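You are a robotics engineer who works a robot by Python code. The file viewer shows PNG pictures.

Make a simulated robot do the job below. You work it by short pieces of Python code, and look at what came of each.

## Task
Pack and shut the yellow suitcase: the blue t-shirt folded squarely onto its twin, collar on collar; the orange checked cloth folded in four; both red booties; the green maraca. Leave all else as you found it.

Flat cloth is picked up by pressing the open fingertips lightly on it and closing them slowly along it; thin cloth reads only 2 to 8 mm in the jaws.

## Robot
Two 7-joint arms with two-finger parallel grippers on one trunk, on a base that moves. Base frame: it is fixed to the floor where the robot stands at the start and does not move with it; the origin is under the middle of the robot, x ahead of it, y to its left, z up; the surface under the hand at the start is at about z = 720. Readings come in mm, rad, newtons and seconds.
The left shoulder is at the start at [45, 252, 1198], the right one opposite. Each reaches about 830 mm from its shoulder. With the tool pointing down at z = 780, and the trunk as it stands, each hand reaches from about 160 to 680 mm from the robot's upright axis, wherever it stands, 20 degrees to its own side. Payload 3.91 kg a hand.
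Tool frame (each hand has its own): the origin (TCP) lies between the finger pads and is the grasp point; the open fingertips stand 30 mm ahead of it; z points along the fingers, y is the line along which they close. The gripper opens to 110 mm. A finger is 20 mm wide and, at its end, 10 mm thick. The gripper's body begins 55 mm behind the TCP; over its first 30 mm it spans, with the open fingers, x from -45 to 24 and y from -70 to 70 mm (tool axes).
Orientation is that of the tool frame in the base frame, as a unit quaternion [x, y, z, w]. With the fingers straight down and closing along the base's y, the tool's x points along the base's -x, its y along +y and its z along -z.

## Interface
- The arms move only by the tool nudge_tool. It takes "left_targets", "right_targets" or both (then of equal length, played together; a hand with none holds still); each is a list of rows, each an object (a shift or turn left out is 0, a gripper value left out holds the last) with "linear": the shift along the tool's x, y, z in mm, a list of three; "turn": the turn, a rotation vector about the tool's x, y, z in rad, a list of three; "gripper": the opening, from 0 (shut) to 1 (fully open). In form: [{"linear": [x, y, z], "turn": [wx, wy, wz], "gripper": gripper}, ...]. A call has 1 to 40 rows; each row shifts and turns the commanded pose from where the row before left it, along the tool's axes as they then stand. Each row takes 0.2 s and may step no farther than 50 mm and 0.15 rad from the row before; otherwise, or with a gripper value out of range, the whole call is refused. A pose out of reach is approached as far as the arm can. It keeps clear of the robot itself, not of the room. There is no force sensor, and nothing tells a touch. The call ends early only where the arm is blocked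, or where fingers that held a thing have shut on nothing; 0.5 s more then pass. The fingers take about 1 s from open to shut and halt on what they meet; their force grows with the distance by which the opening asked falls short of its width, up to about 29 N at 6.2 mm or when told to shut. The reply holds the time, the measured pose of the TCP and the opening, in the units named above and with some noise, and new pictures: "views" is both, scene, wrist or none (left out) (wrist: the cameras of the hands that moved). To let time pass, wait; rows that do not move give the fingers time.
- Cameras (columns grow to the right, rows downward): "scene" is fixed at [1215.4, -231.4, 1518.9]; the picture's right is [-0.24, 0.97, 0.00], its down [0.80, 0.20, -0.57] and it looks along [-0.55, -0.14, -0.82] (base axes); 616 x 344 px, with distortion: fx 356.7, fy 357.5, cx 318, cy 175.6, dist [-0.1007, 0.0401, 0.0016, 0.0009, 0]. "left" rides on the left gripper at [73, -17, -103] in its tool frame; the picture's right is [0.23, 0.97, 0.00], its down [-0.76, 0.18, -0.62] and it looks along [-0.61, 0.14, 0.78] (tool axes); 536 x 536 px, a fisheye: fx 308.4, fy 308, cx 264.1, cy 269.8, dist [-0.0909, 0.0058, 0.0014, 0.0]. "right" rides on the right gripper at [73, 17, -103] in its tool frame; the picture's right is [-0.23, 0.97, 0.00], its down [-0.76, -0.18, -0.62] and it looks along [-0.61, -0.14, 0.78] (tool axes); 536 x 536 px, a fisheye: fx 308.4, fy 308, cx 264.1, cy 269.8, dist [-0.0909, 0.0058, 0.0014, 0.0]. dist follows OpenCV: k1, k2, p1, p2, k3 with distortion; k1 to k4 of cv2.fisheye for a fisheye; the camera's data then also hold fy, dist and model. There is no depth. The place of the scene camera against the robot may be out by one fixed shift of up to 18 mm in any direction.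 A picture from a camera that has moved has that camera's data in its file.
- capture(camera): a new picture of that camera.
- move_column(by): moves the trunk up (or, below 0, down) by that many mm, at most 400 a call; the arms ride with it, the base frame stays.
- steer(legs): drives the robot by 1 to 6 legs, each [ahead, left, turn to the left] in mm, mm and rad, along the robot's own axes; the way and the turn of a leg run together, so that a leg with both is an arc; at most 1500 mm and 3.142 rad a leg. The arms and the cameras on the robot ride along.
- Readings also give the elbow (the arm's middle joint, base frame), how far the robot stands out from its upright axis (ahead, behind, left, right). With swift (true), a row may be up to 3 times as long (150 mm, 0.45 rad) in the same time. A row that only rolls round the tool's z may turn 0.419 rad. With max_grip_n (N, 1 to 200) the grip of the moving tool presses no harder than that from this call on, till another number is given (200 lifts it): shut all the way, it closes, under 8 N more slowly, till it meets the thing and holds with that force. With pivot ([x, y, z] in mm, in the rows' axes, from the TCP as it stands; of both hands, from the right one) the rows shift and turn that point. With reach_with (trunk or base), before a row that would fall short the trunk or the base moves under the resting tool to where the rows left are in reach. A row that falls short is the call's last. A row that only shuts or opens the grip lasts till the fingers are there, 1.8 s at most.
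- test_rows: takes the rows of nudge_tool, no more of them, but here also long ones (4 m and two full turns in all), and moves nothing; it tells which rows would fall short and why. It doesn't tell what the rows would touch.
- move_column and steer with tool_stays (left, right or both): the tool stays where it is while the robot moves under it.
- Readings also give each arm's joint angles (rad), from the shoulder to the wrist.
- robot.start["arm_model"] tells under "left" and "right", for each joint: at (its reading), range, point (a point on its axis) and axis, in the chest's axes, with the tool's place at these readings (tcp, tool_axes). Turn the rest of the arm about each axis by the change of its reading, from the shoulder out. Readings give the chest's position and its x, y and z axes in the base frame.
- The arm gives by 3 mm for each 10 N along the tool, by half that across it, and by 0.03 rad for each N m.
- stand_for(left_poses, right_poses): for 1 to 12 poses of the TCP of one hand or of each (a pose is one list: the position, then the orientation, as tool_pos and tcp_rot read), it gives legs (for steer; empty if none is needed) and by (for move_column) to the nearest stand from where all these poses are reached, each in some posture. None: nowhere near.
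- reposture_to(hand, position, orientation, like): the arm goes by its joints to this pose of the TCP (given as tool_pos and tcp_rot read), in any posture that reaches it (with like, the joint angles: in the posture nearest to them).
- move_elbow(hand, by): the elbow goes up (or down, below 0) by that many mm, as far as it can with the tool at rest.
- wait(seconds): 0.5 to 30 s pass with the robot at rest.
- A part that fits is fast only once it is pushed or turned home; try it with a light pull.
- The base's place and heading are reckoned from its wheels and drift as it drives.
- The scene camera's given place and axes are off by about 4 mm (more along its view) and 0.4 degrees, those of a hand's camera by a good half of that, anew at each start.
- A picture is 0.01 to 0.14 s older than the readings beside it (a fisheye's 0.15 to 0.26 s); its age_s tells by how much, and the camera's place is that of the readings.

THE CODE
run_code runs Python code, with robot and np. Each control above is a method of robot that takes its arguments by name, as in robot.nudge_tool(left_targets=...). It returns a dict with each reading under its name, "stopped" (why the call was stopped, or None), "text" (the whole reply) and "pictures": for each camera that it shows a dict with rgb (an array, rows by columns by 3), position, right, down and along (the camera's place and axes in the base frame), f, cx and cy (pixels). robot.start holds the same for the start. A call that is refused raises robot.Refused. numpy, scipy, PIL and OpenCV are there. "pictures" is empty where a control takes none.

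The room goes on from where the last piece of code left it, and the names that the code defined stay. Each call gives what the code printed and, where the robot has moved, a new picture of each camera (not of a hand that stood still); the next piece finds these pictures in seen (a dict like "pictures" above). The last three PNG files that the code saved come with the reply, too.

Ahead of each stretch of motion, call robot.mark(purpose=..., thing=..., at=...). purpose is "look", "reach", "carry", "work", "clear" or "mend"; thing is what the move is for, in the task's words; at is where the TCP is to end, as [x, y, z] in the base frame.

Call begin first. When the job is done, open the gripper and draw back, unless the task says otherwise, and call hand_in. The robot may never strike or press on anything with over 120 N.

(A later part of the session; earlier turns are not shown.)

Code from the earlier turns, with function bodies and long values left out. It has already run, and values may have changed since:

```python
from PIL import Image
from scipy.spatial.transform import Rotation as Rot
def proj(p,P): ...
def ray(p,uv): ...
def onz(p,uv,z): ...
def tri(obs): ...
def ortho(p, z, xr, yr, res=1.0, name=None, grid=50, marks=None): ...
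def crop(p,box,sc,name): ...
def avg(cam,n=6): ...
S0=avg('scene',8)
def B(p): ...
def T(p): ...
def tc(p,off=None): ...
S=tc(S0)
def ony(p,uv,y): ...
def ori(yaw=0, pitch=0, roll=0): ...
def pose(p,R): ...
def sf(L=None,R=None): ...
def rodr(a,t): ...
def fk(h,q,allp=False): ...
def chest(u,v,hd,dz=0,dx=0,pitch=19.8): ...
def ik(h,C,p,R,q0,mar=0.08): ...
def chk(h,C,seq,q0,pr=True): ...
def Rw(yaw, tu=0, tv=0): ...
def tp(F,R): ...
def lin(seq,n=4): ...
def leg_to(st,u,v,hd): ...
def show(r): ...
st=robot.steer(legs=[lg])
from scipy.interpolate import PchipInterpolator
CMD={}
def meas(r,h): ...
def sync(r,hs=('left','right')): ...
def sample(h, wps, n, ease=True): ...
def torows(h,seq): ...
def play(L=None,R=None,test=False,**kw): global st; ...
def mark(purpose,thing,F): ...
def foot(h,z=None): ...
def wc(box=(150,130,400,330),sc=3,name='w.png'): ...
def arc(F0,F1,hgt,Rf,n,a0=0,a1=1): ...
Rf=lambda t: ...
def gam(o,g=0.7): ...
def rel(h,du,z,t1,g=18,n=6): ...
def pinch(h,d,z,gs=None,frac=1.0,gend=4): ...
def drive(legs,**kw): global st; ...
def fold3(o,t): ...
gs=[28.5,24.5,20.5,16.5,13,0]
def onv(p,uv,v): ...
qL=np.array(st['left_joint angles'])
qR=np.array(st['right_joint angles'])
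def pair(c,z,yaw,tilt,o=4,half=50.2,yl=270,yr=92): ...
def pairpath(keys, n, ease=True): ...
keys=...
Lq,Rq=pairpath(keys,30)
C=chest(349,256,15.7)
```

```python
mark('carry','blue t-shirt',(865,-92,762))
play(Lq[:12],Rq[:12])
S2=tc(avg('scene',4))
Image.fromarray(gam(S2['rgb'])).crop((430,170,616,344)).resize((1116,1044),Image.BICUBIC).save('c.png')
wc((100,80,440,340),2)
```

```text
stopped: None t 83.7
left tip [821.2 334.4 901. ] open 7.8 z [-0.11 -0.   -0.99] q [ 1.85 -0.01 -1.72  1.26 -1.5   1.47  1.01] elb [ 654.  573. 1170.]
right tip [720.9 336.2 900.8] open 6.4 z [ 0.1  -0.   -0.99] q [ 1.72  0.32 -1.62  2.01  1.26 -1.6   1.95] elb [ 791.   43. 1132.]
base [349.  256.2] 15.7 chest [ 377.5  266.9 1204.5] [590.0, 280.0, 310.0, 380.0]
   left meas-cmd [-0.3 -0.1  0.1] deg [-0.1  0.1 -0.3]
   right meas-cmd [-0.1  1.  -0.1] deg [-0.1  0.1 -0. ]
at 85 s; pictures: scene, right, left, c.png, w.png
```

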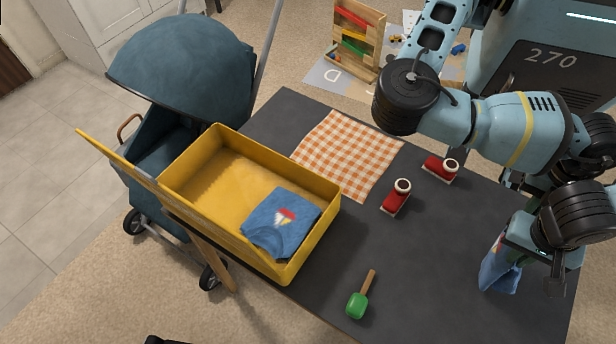

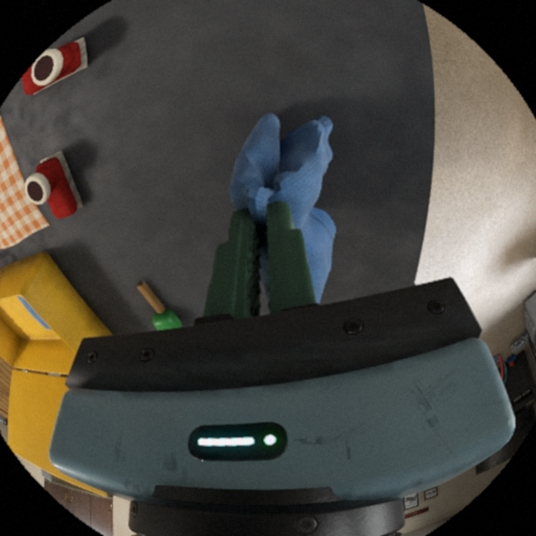

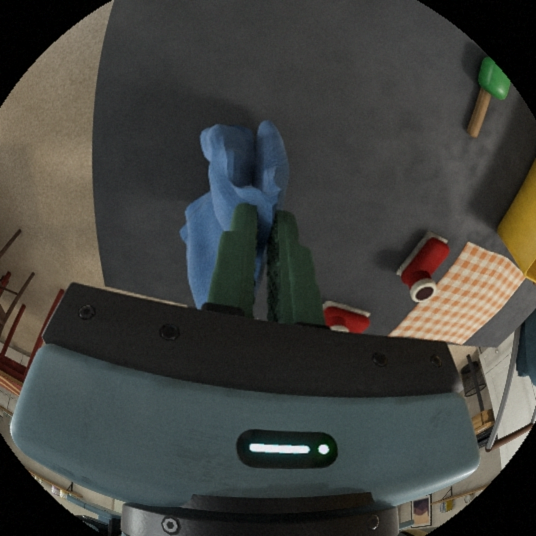

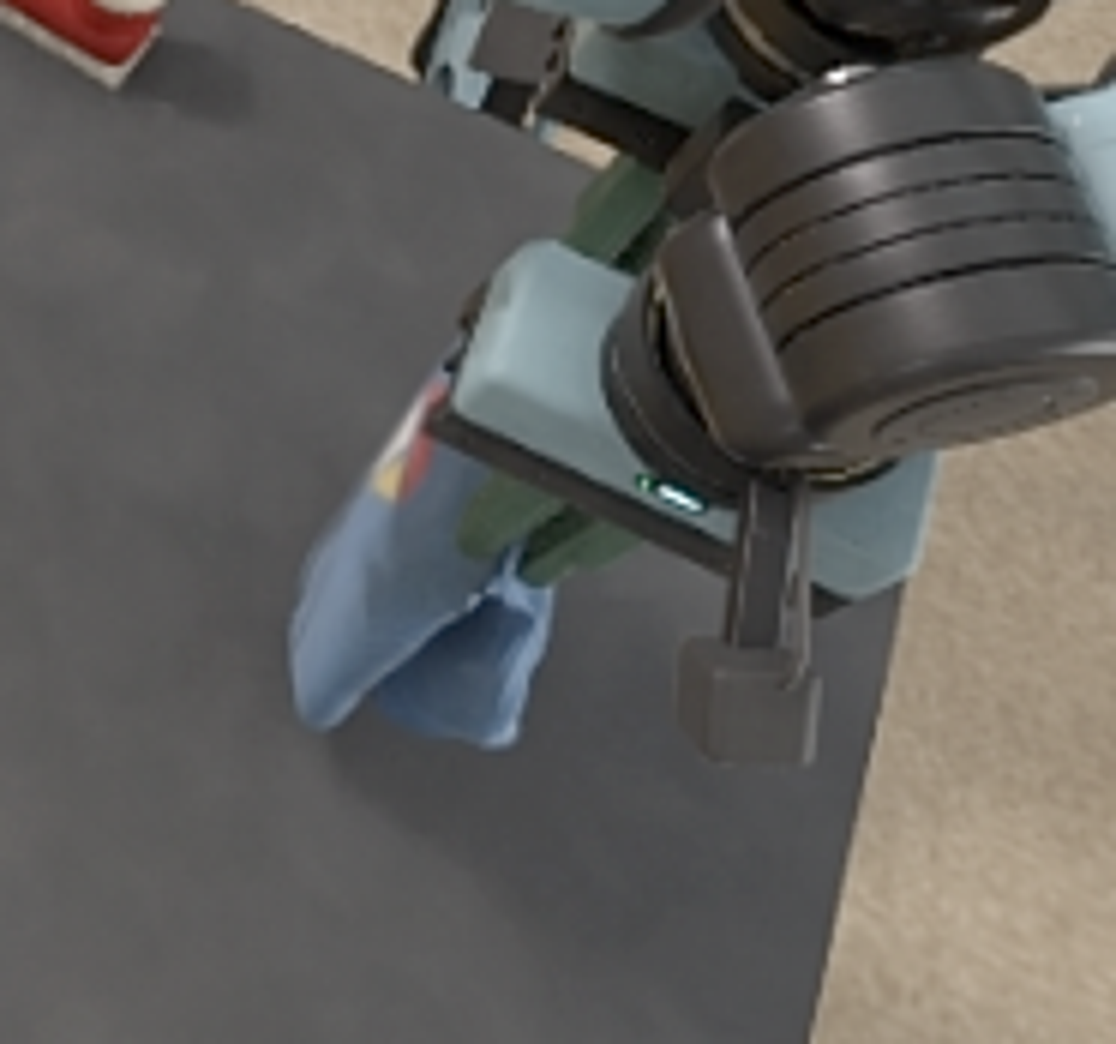

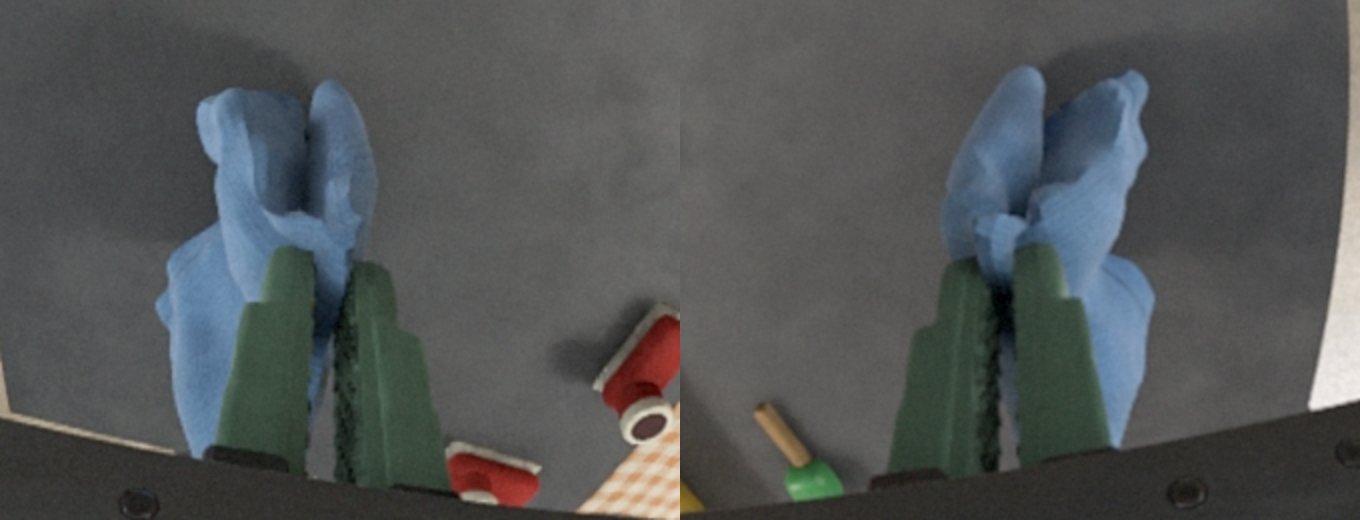

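```python
play(Lq[12:],Rq[12:])
S2=tc(avg('scene',4))
Image.fromarray(gam(S2['rgb'])).crop((400,170,586,344)).resize((1116,1044),Image.BICUBIC).save('c.png')
wc((100,60,440,340),2)
```

```text
stopped: None t 89.7
left tip [ 848.3  293.9 1003.5] open 7.0 z [ 0.39 -0.01 -0.92] q [ 1.74  0.01 -1.36  1.61 -2.12  1.65  2.99] elb [ 651.  578. 1148.]
right tip [ 872.   196.6 1003.1] open 4.9 z [ 0.34  0.19 -0.92] q [ 1.99  0.93 -1.63  2.15  1.26 -1.33 -0.31] elb [ 746. -149. 1213.]
base [349.  256.2] 15.7 chest [ 377.3  266.5 1205. ] [510.0, 280.0, 310.0, 560.0]
   left meas-cmd [0.2 0.2 0.5] deg [ 0.1 -0.1  0.2]
   right meas-cmd [0.1 0.4 0.1] deg [-0.  -0.  -0.4]
at 91 s; pictures: scene, right, left, c.png, w.png
```

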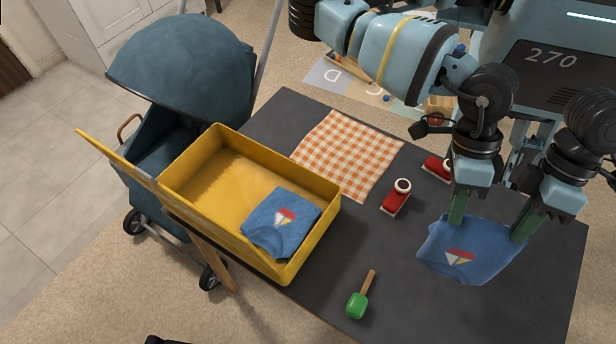

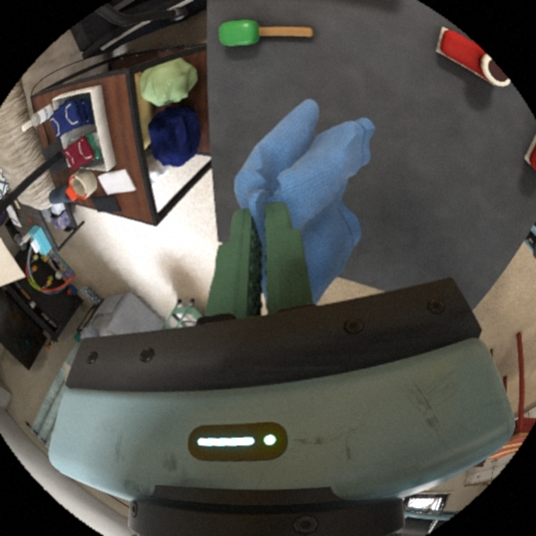

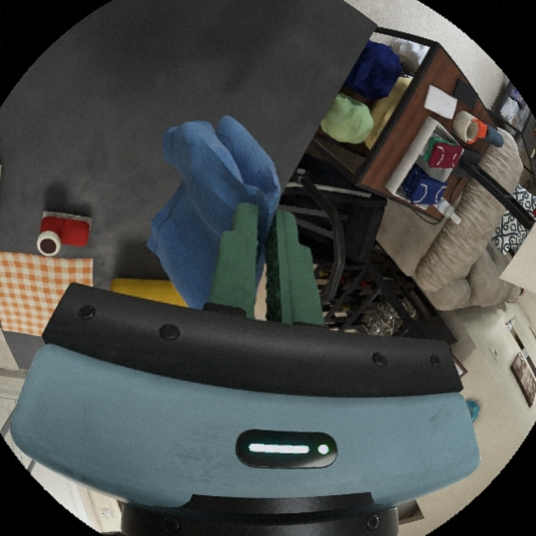

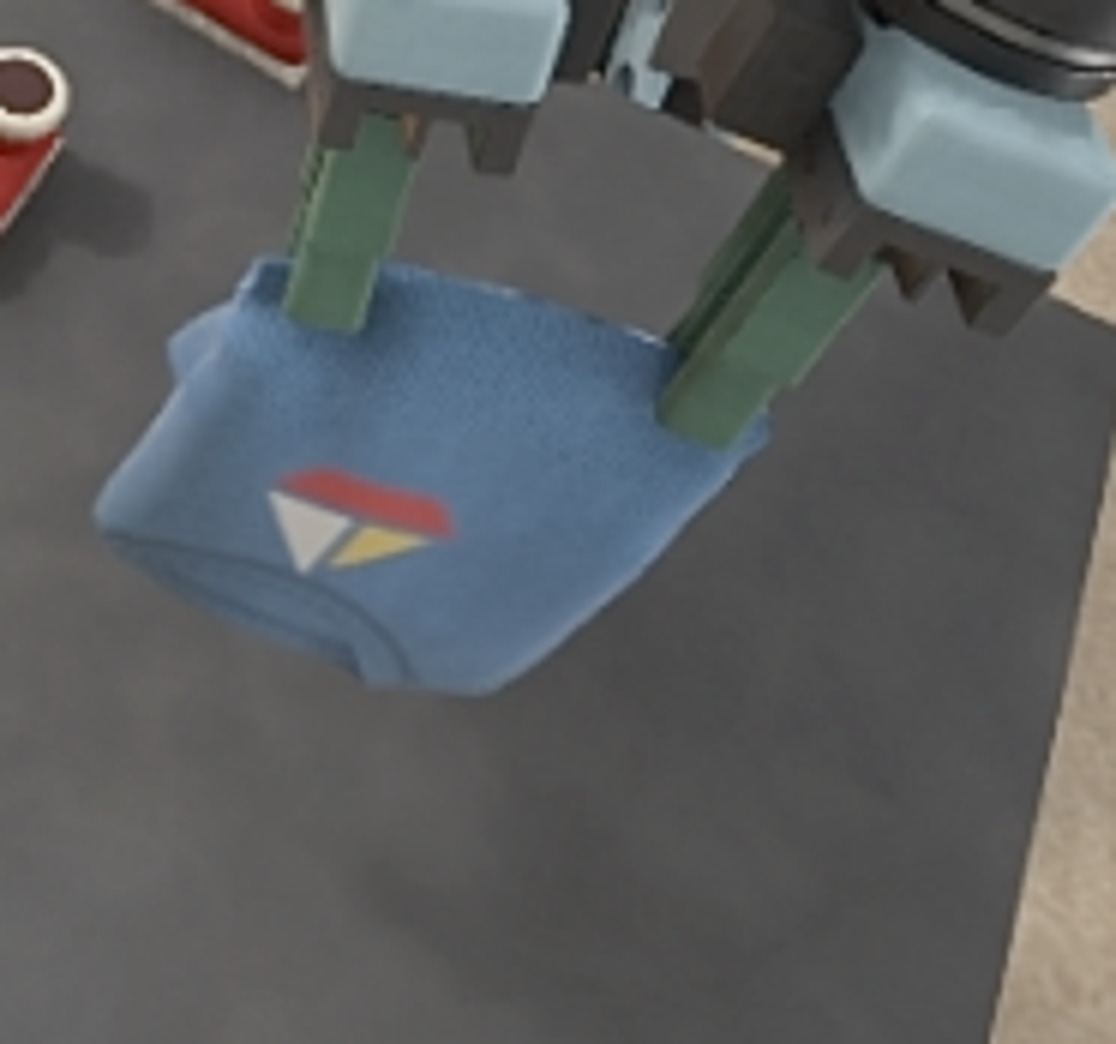

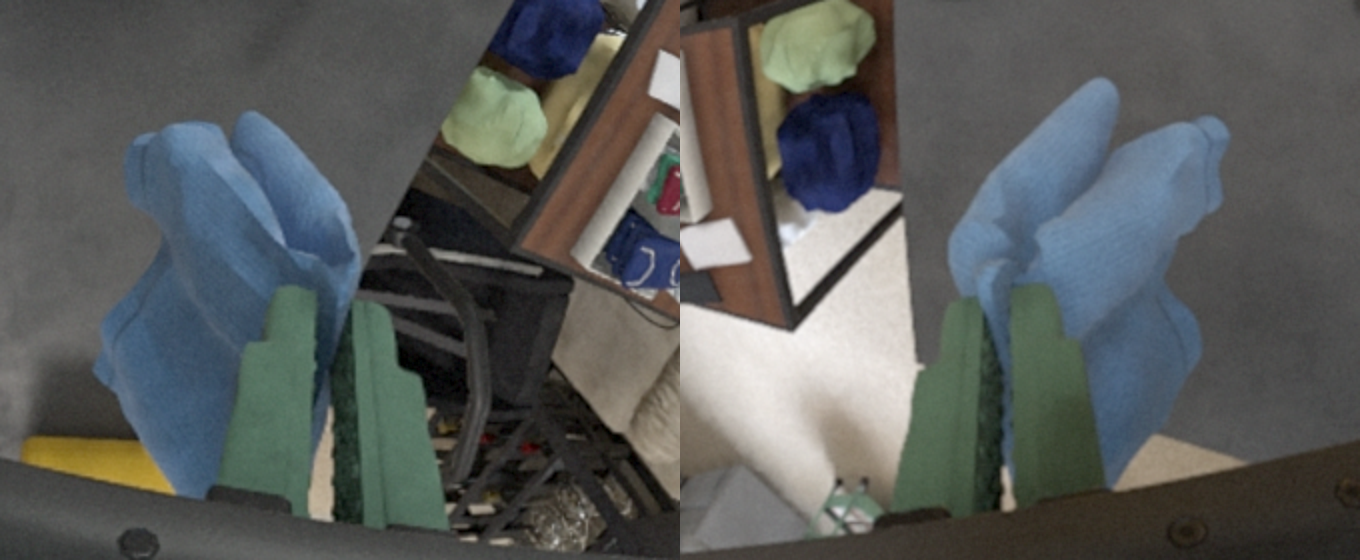

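```python
lg=leg_to(st,362,-20,1.5); print(lg)
drive([lg])
L2=tc(avg('left',2)); R2=tc(avg('right',2)); S2=tc(avg('scene',4))
a=ortho(L2,737,(760,1100),(-300,40),0.45,None,20)
b=ortho(R2,737,(760,1100),(-340,0),0.45,None,20)
Image.fromarray(gam(np.hstack([a,b]))).save('o2.png')
wc((100,0,440,340),2)
```

```text
[-28.516745889390993, -275.7090540822063, -0.2478200612200851]
stopped: None t 94.4
left tip [ 856.  -112.3 1003.2] open 7.0 z [ 0.37 -0.11 -0.92] q [ 1.74  0.01 -1.36  1.61 -2.12  1.65  2.99] elb [ 738.  212. 1147.]
right tip [ 854.8 -212.6 1003. ] open 4.9 z [ 0.37  0.1  -0.92] q [ 1.99  0.93 -1.63  2.15  1.27 -1.33 -0.32] elb [ 645. -515. 1213.]
base [367.6 -17. ] 1.1 chest [ 393.6  -20.  1205.1] [510.0, 280.0, 310.0, 570.0]
   left meas-cmd [-4.1 -6.3  0.2]
   right meas-cmd [-3.8 -6.2  0. ]
at 95 s; pictures: scene, right, left, o2.png, w.png
```

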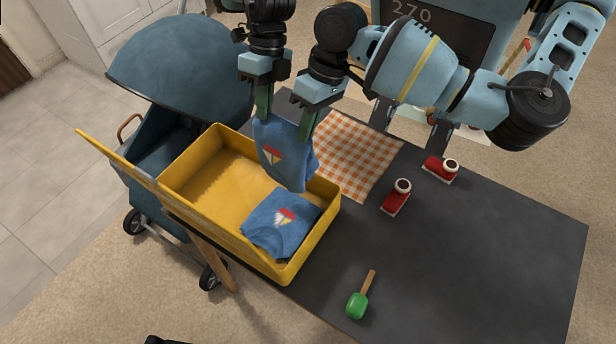

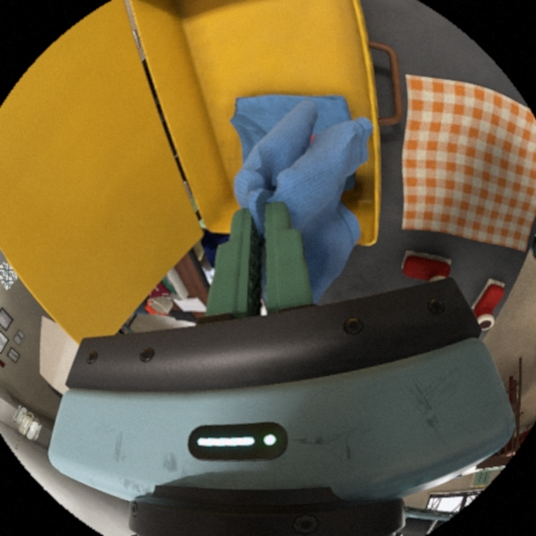

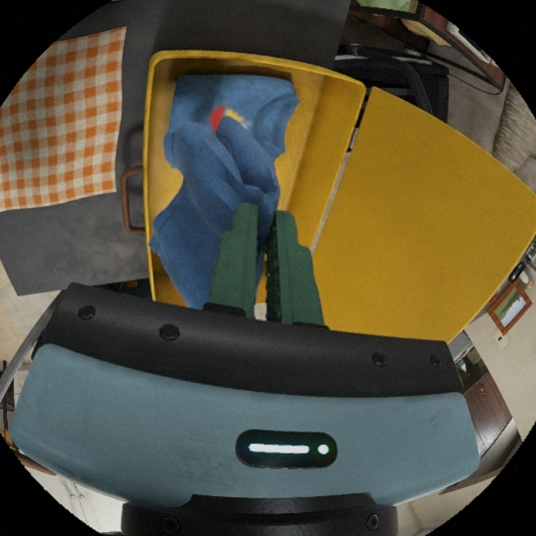

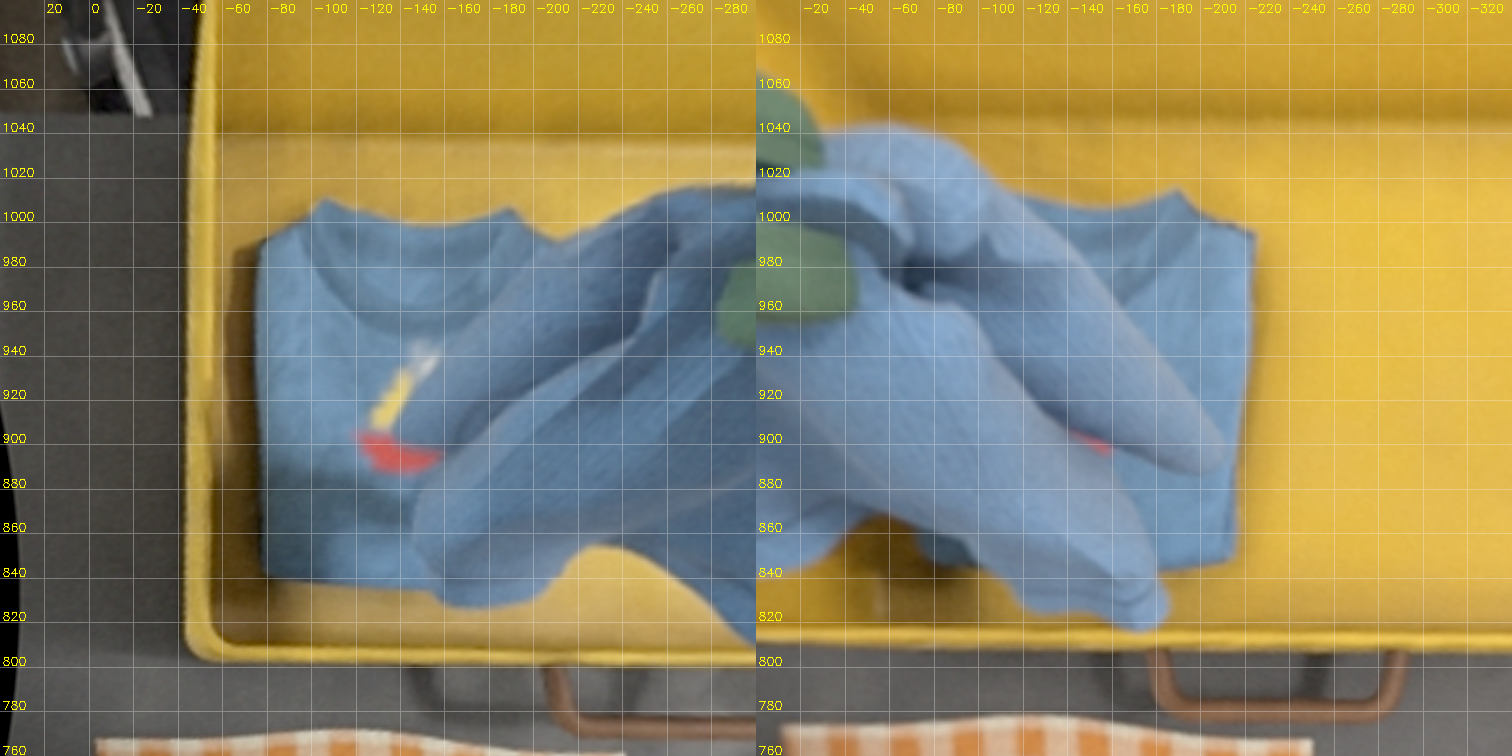

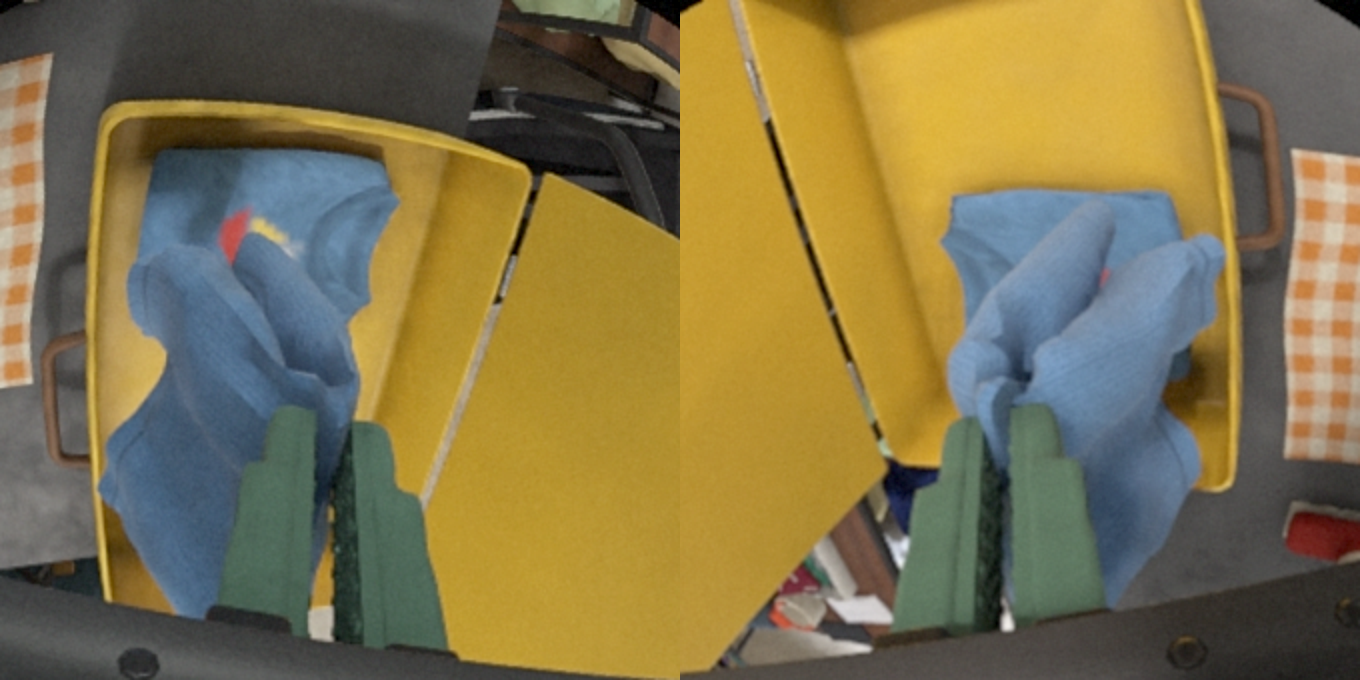

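```python
sync(st)
print(L2['position'],R2['position'])
print('hem right corner',tri([(L2,(150,246)),(R2,(372,124))]))
print('hem left corner',tri([(L2,(165,137)),(R2,(360,226))]))
print('lid hinge left',tri([(L2,(372,87)),(R2,(203,230))]))
print('rim near left',tri([(L2,(153,54)),(R2,(375,244)),(S2,(340.5,186))]))
print('rim far left',tri([(L2,(364,83)),(R2,(203,229))]))
print('lid top left',tri([(R2,(83,343)),(S2,(246,240))]))
Image.fromarray(gam(S2['rgb'])).crop((220,70,370,290)).resize((900,1320),Image.BICUBIC).save('c.png')
for uv,p,v in[((224,116),L2,-92),((310,100),R2,-232)]: print('shoulder',onv(p,uv,v))
for uv in[(300,60),(250,130),(200,229)]: pass
```

```text
[ 797.5  -23.7 1113.3] [ 792.7 -298.9 1113.2]
hem right corner (array([ 805. , -223.8,  883.2]), [array([ 2.1, -0.1]), array([2.6, 0.2])])
hem left corner (array([ 820.8, -114.3,  874.5]), [array([ 2.6, -0. ]), array([2.1, 0.2])])
lid hinge left (array([1059.2,  -48.6,  821. ]), [array([1.5, 0.6]), array([ 1.3, -0.5])])
rim near left (array([807.9, -44.9, 818.5]), [array([3.7, 1.9]), array([2. , 0.2]), array([1.1, 0.1])])
rim far left (array([1057. ,  -47.8,  814.9]), [array([5.4, 2.3]), array([ 4.5, -1.5])])
lid top left (array([1106.4,  -55.3, 1059.9]), [array([7.7, 4.4]), array([-8.5,  0. ])])
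shoulder [862.6 -92.  889.1]
shoulder [ 867.8 -232.   831.5]
at 95 s; pictures: c.png
```

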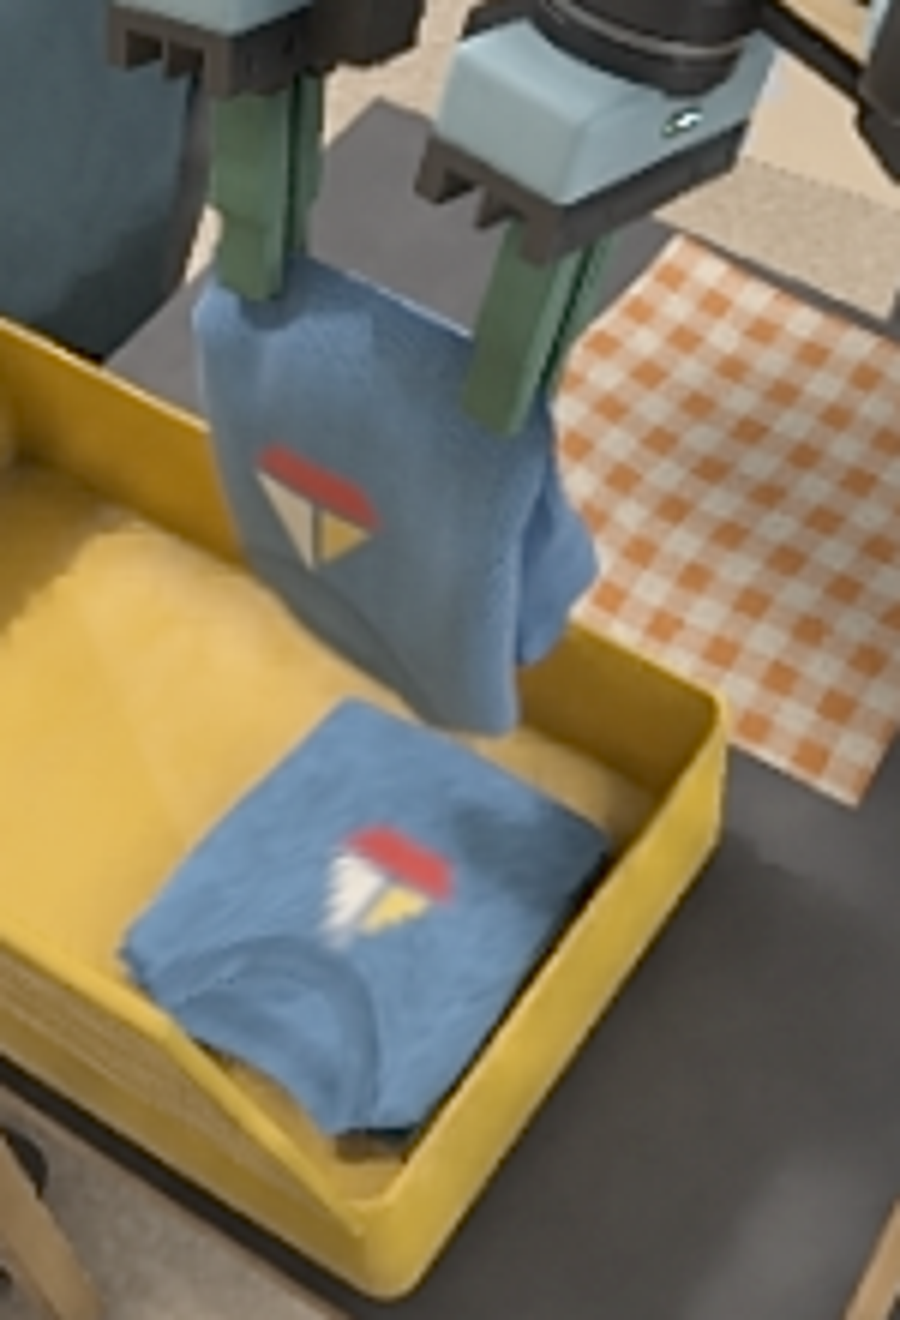

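```python
S3=tc(S0,(-4,-2,0)); S3['rgb']=S2['rgb']
print('shoulder L',tri([(L2,(224,116)),(S3,(304.2,191.7))]))
cL,cR=CMD['left'][0],CMD['right'][0]; c0=(cL+cR)/2; y0=np.degrees(np.arctan2(-(cL-cR)[0],(cL-cR)[1])); print(c0,y0)
keys=[(0,c0[0],c0[1],c0[2],y0,22,6,268),(0.55,960,-149,975,0,28,6,268),(1,1030,-147,900,0,31,6,269)]
Lq,Rq=pairpath(keys,14)
r=play(Lq,Rq,test=True)
if 'every row' in r['text']:
    mark('carry','blue t-shirt',(862,-97,757))
    play(Lq,Rq); wc((60,0,470,340),2)
```

```text
shoulder L (array([ 875.8, -104.7,  843. ]), [array([-0. , -1.2]), array([-0.5, -0.3])])
[ 855.4 -162.5 1003.1] -0.6801684241670554
left 14 rows; max step 17.8 mm 0.015 rad
right 14 rows; max step 17.8 mm 0.015 rad
every row is in reach
stopped: None t 98.5
left tip [1029.7  -96.7  900.5] open 7.0 z [ 0.51 -0.1  -0.85] q [ 1.64 -0.13 -1.44  0.88 -2.3   1.15  2.61] elb [ 724.  166. 1113.]
right tip [1029.9 -196.9  900. ] open 4.9 z [ 0.51  0.1  -0.85] q [ 1.78  0.62 -1.7   1.48  1.06 -0.96 -0.57] elb [ 706. -434. 1155.]
base [367.6 -17.1] 1.1 chest [ 393.7  -19.7 1204.9] [680.0, 280.0, 310.0, 490.0]
   left meas-cmd [-0.3  0.1  0.5] deg [ 0.1 -0.   0.1]
   right meas-cmd [-0.1  0.3  0. ] deg [-0.2 -0.  -0. ]
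at 99 s; pictures: scene, right, left, w.png
```

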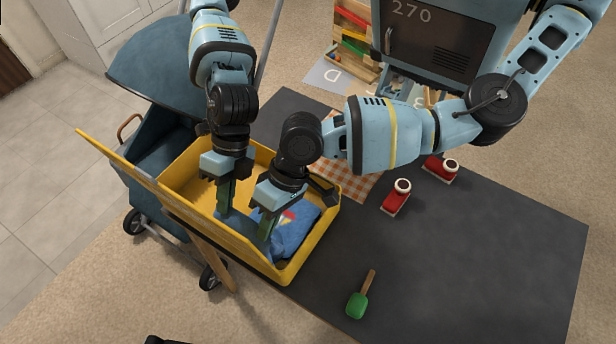

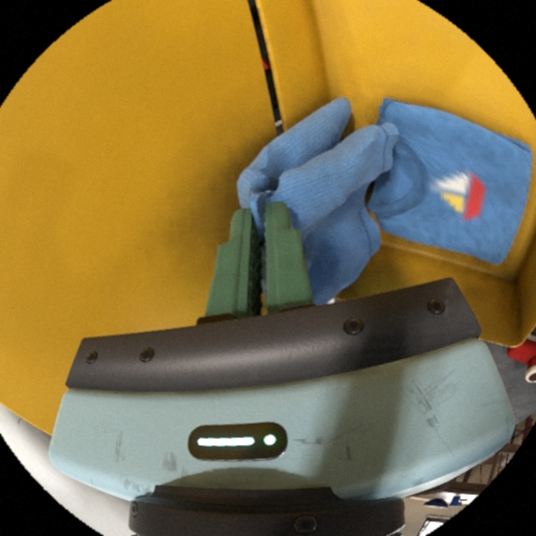

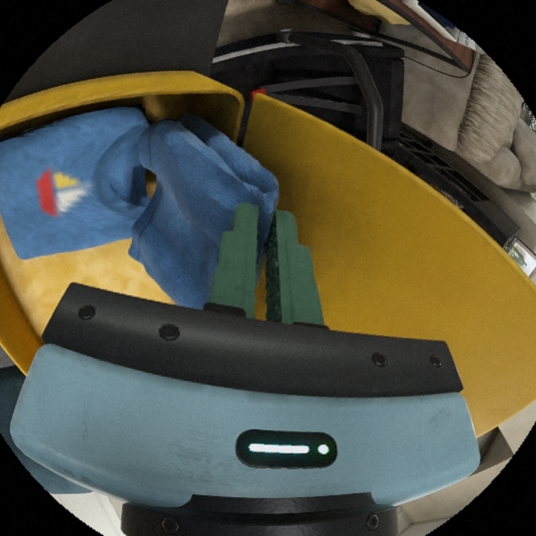

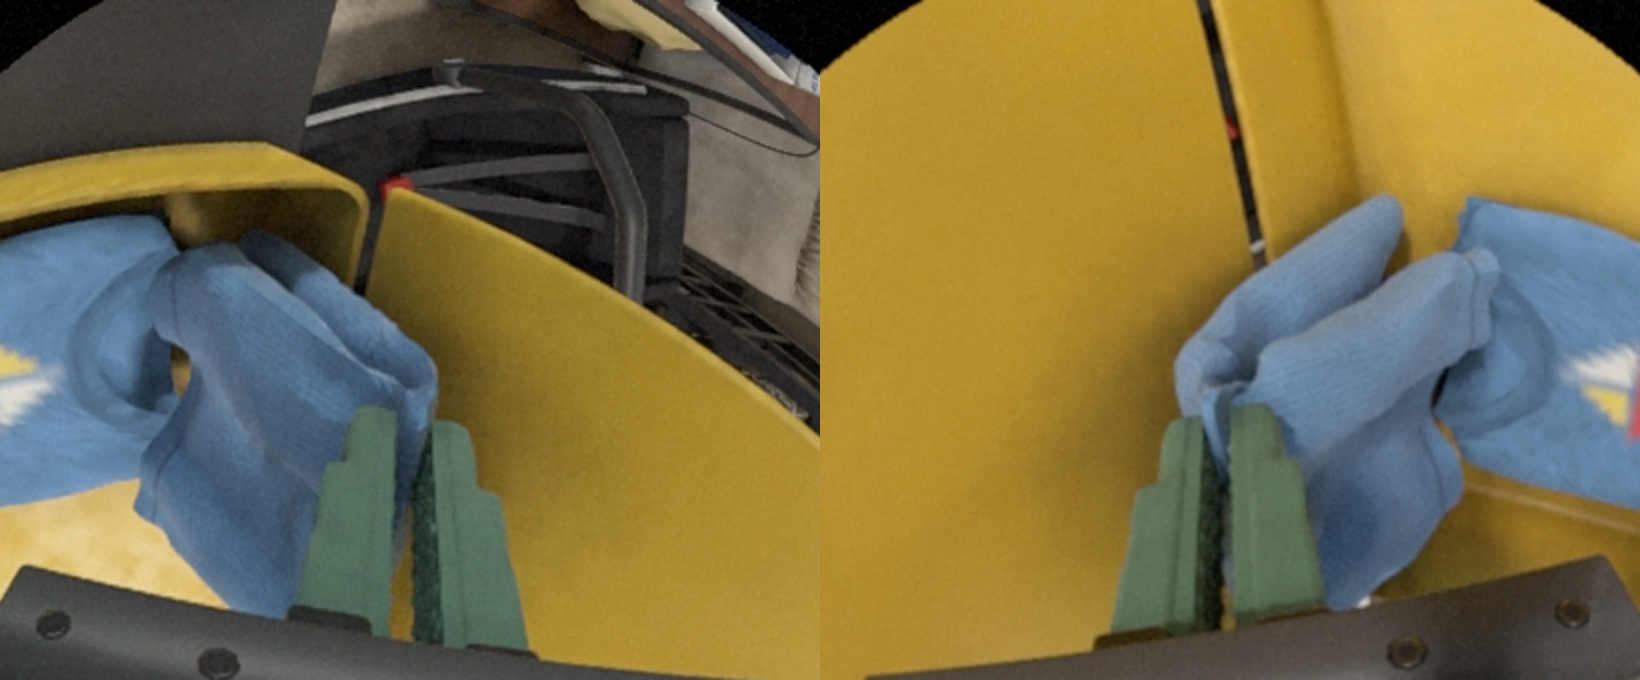

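```python
L2=tc(avg('left',2)); R2=tc(avg('right',2))
print('hem R',tri([(L2,(129,254)),(R2,(397,130))]),'hem L',tri([(L2,(137,143)),(R2,(380,243))]))
keys=[(0,1030,-147,900,0,31,6,269),(0.5,1025,-147,882,0,31,6,269),(1,1008,-147,868,0,31,6,269)]
Lq,Rq=pairpath(keys,5)
play(Lq,Rq); wc((60,0,470,340),2)
```

```text
hem R (array([ 978.3, -209.3,  780.9]), [array([ 2.5, -0.3]), array([3.2, 0.5])]) hem L (array([989.5, -97. , 782.8]), [array([ 3.9, -0.2]), array([3.2, 0.4])])
stopped: None t 100.7
left tip [1007.7  -96.6  868.2] open 7.0 z [ 0.51 -0.1  -0.85] q [ 1.58 -0.09 -1.48  0.98 -2.37  1.14  2.7 ] elb [ 719.  178. 1092.]
right tip [1007.8 -196.7  867.8] open 4.9 z [ 0.51  0.1  -0.85] q [ 1.72  0.64 -1.71  1.54  0.96 -0.94 -0.48] elb [ 698. -442. 1139.]
base [367.6 -17.1] 1.1 chest [ 393.7  -19.7 1204.9] [650.0, 280.0, 310.0, 500.0]
   left meas-cmd [-0.3  0.2  0.2] deg [ 0.1 -0.1  0.1]
   right meas-cmd [-0.2  0.5 -0.2] deg [-0.2 -0.  -0. ]
at 101 s; pictures: scene, right, left, w.png
```

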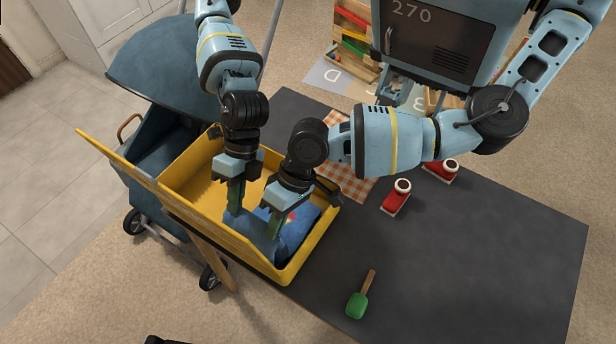

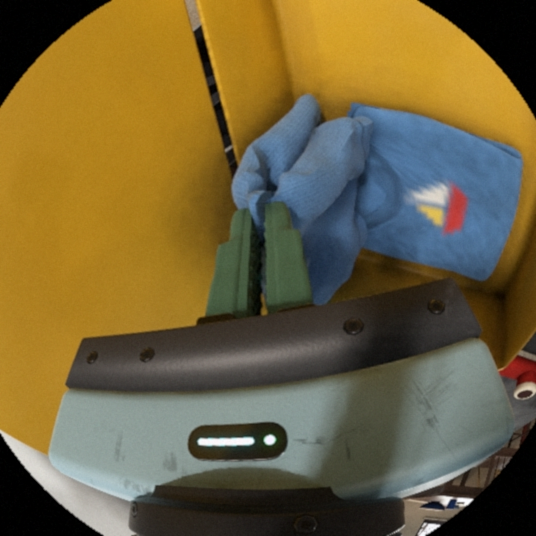

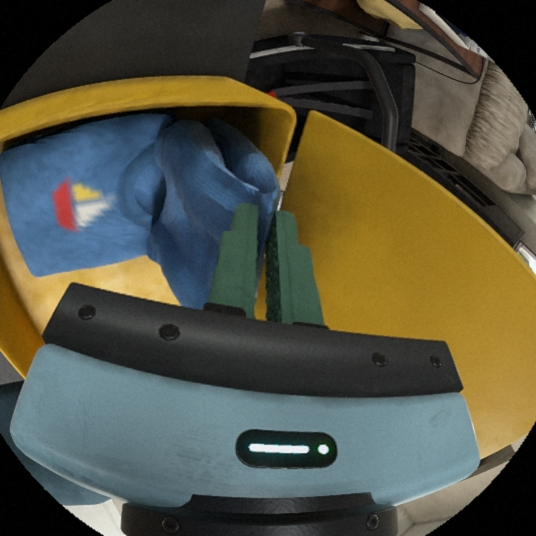

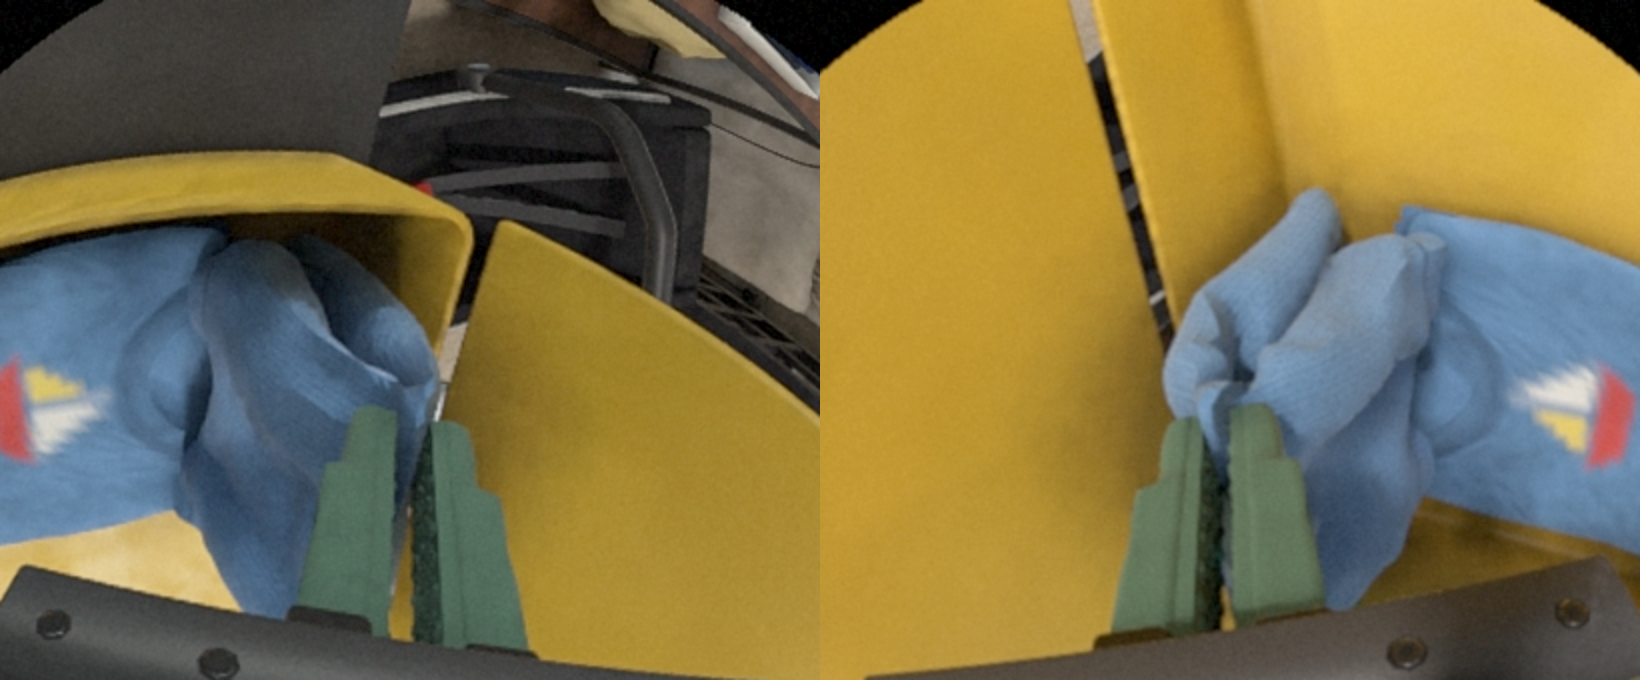

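```python
L2=tc(avg('left',2)); R2=tc(avg('right',2))
print('hem R',tri([(L2,(148,247)),(R2,(372,120))]))
keys=[(0,1008,-147,868,0,31,6,269),(0.3,988,-147,860,0,32,6,269),(0.65,958,-147,853,0,33,6,269),(1,930,-147,842,0,33,6,269)]
Lq,Rq=pairpath(keys,7)
play(Lq,Rq); wc((60,0,470,340),2)
Image.fromarray(gam(avg('scene',3)['rgb'])).crop((200,150,350,290)).resize((1050,980),Image.BICUBIC).save('c.png')
```

```text
hem R (array([ 977.5, -212.2,  741.5]), [array([ 2.3, -0.1]), array([3. , 0.2])])
stopped: None t 102.6
left tip [930.1 -96.5 841.9] open 7.0 z [ 0.54 -0.1  -0.84] q [ 1.51  0.02 -1.58  1.36 -2.52  1.26  2.98] elb [ 714.  216. 1067.]
right tip [ 930.3 -197.2  842.4] open 4.9 z [ 0.54  0.1  -0.84] q [ 1.64  0.77 -1.75  1.85  0.69 -1.   -0.22] elb [ 669. -477. 1123.]
base [367.6 -17.1] 1.1 chest [ 393.5  -19.7 1205.4] [580.0, 280.0, 310.0, 530.0]
   left meas-cmd [ 0.1  0.3 -0.1] deg [0.  0.3 0.2]
   right meas-cmd [0.3 0.  0.4] deg [-0.1  0.1 -0.2]
at 103 s; pictures: scene, right, left, w.png, c.png
```

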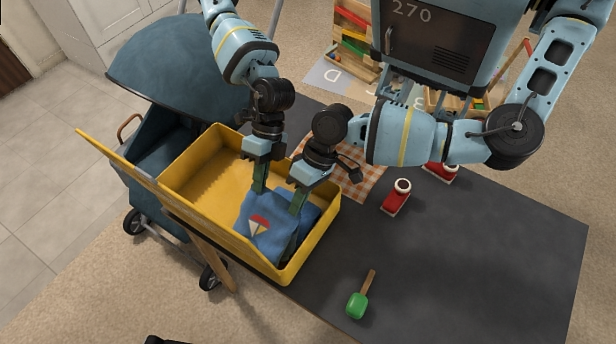

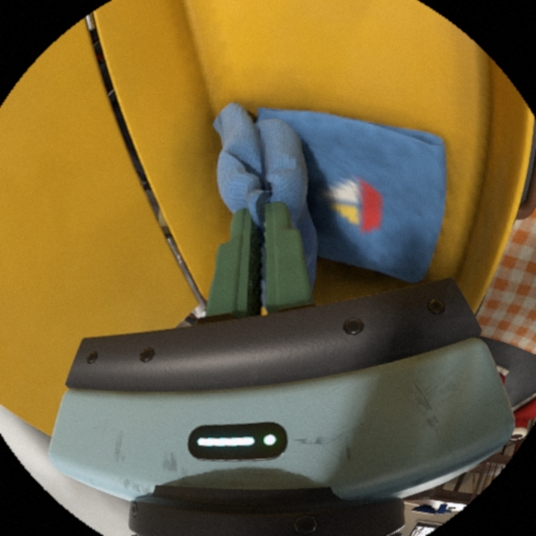

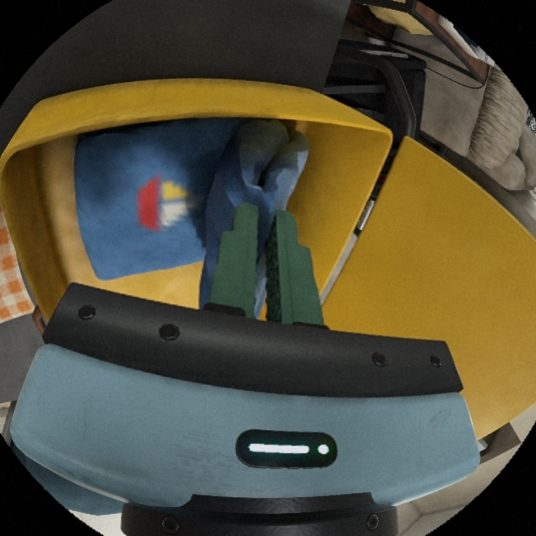

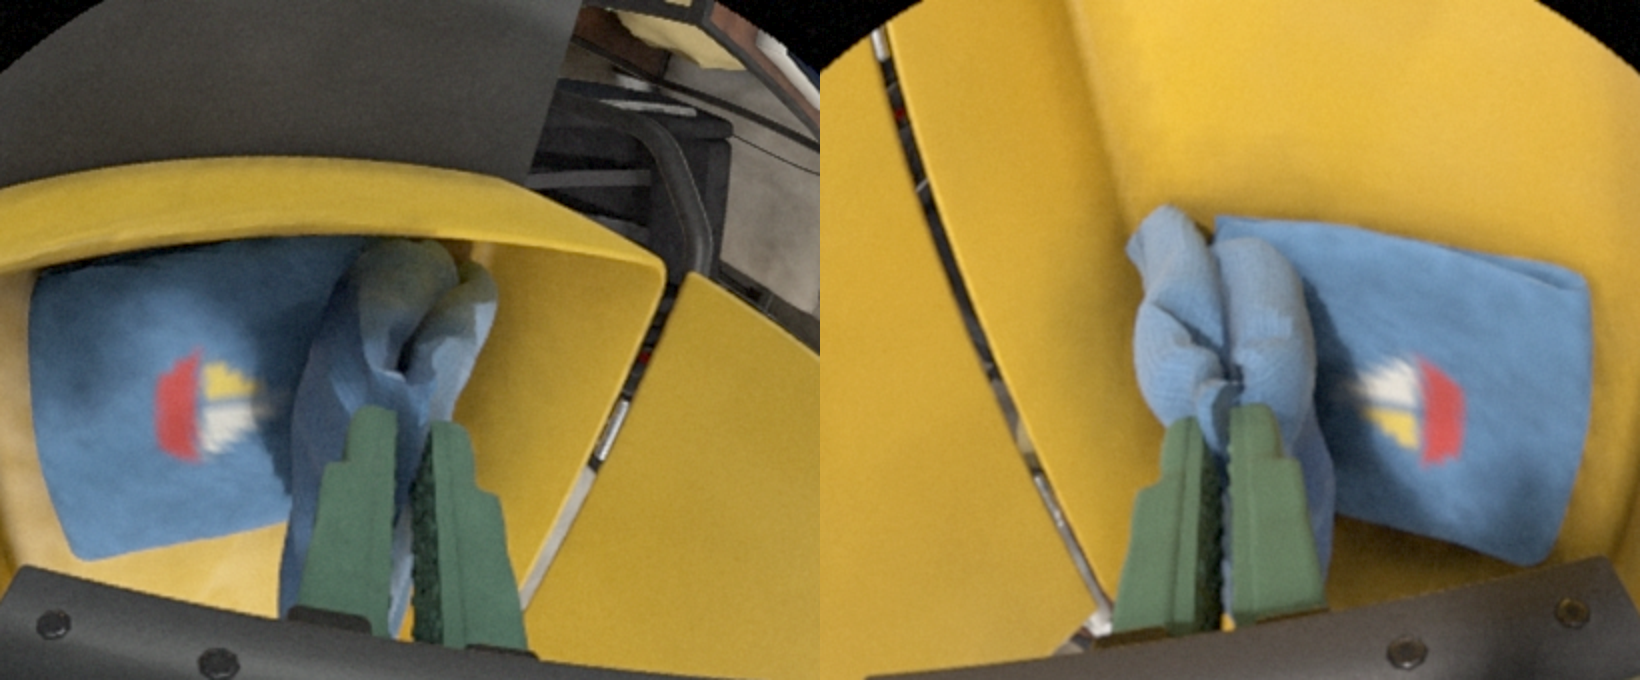

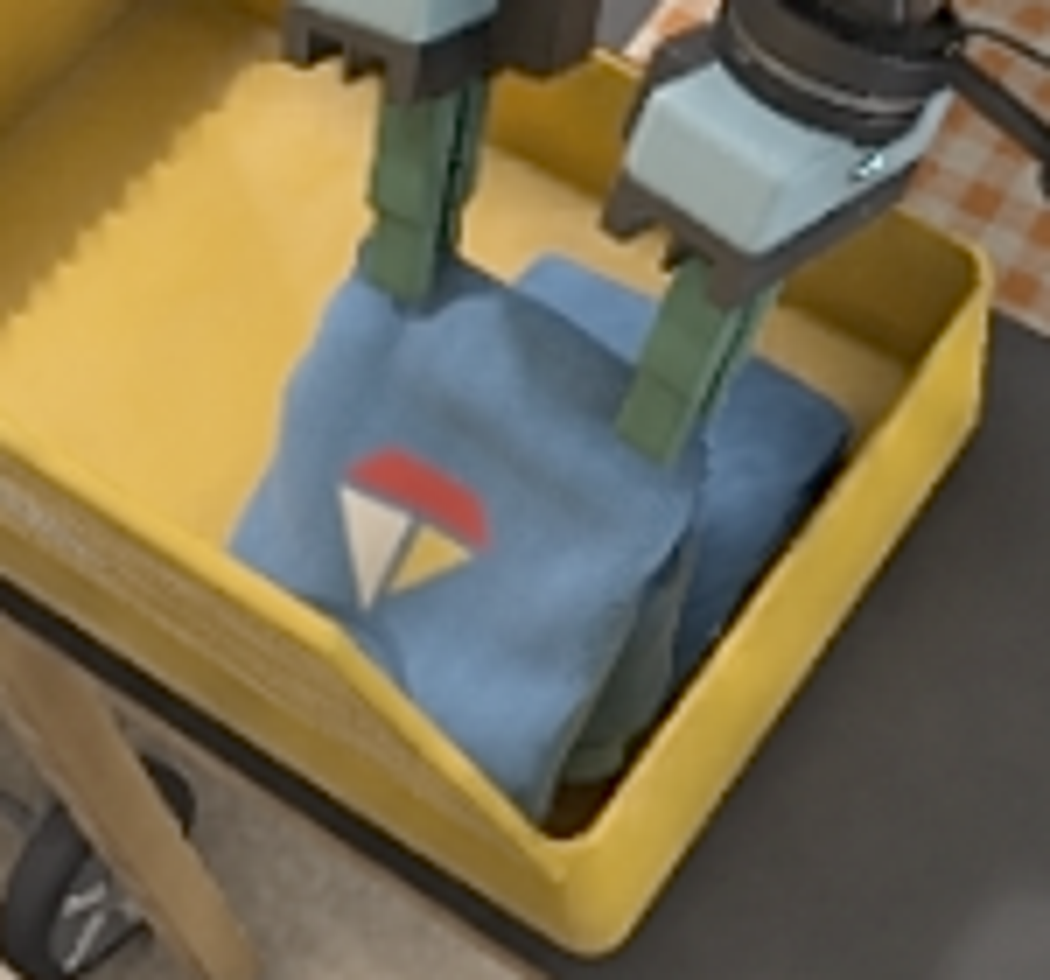

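```python
keys=[(0,930,-147,842,0,33,6,269),(0.35,903,-147,826,0,25,6,267),(0.7,879,-147,802,0,15,6,266),(1,866,-147,780,0,7,6,266)]
Lq,Rq=pairpath(keys,8)
r=play(Lq,Rq,test=True)
if 'every row' in r['text']:
    play(Lq,Rq); wc((60,0,470,340),2)
    S2=tc(avg('scene',4),(-4,-2,0)); L2=tc(avg('left',2)); R2=tc(avg('right',2))
    a=ortho(S2,755,(800,1080),(-280,-20),0.45,None,20)
    b=ortho(L2,755,(800,1080),(-280,-20),0.45,None,20)
    c=ortho(R2,755,(800,1080),(-280,-20),0.45,None,20)
    Image.fromarray(gam(np.hstack([a,b,c]))).save('o2.png')
```

```text
left 8 rows; max step 13.0 mm 0.078 rad
right 8 rows; max step 13.0 mm 0.078 rad
every row is in reach
stopped: None t 104.6
left tip [865.6 -96.5 780.1] open 6.7 z [ 0.12 -0.1  -0.99] q [ 1.42 -0.03 -1.49  1.18 -2.14  1.32  2.7 ] elb [ 702.  200. 1044.]
right tip [ 866.4 -196.8  780.4] open 4.6 z [ 0.12  0.11 -0.99] q [ 1.63  0.7  -1.78  1.69  1.22 -1.06 -0.5 ] elb [ 681. -458. 1114.]
base [367.6 -17.1] 1.1 chest [ 393.9  -19.6 1205. ] [550.0, 280.0, 310.0, 520.0]
   left meas-cmd [-0.4  0.3  0.1] deg [ 0.1 -0.  -0.2]
   right meas-cmd [0.4 0.4 0.4] deg [ 0.1 -0.2 -0.1]
at 106 s; pictures: scene, right, left, w.png, o2.png
```

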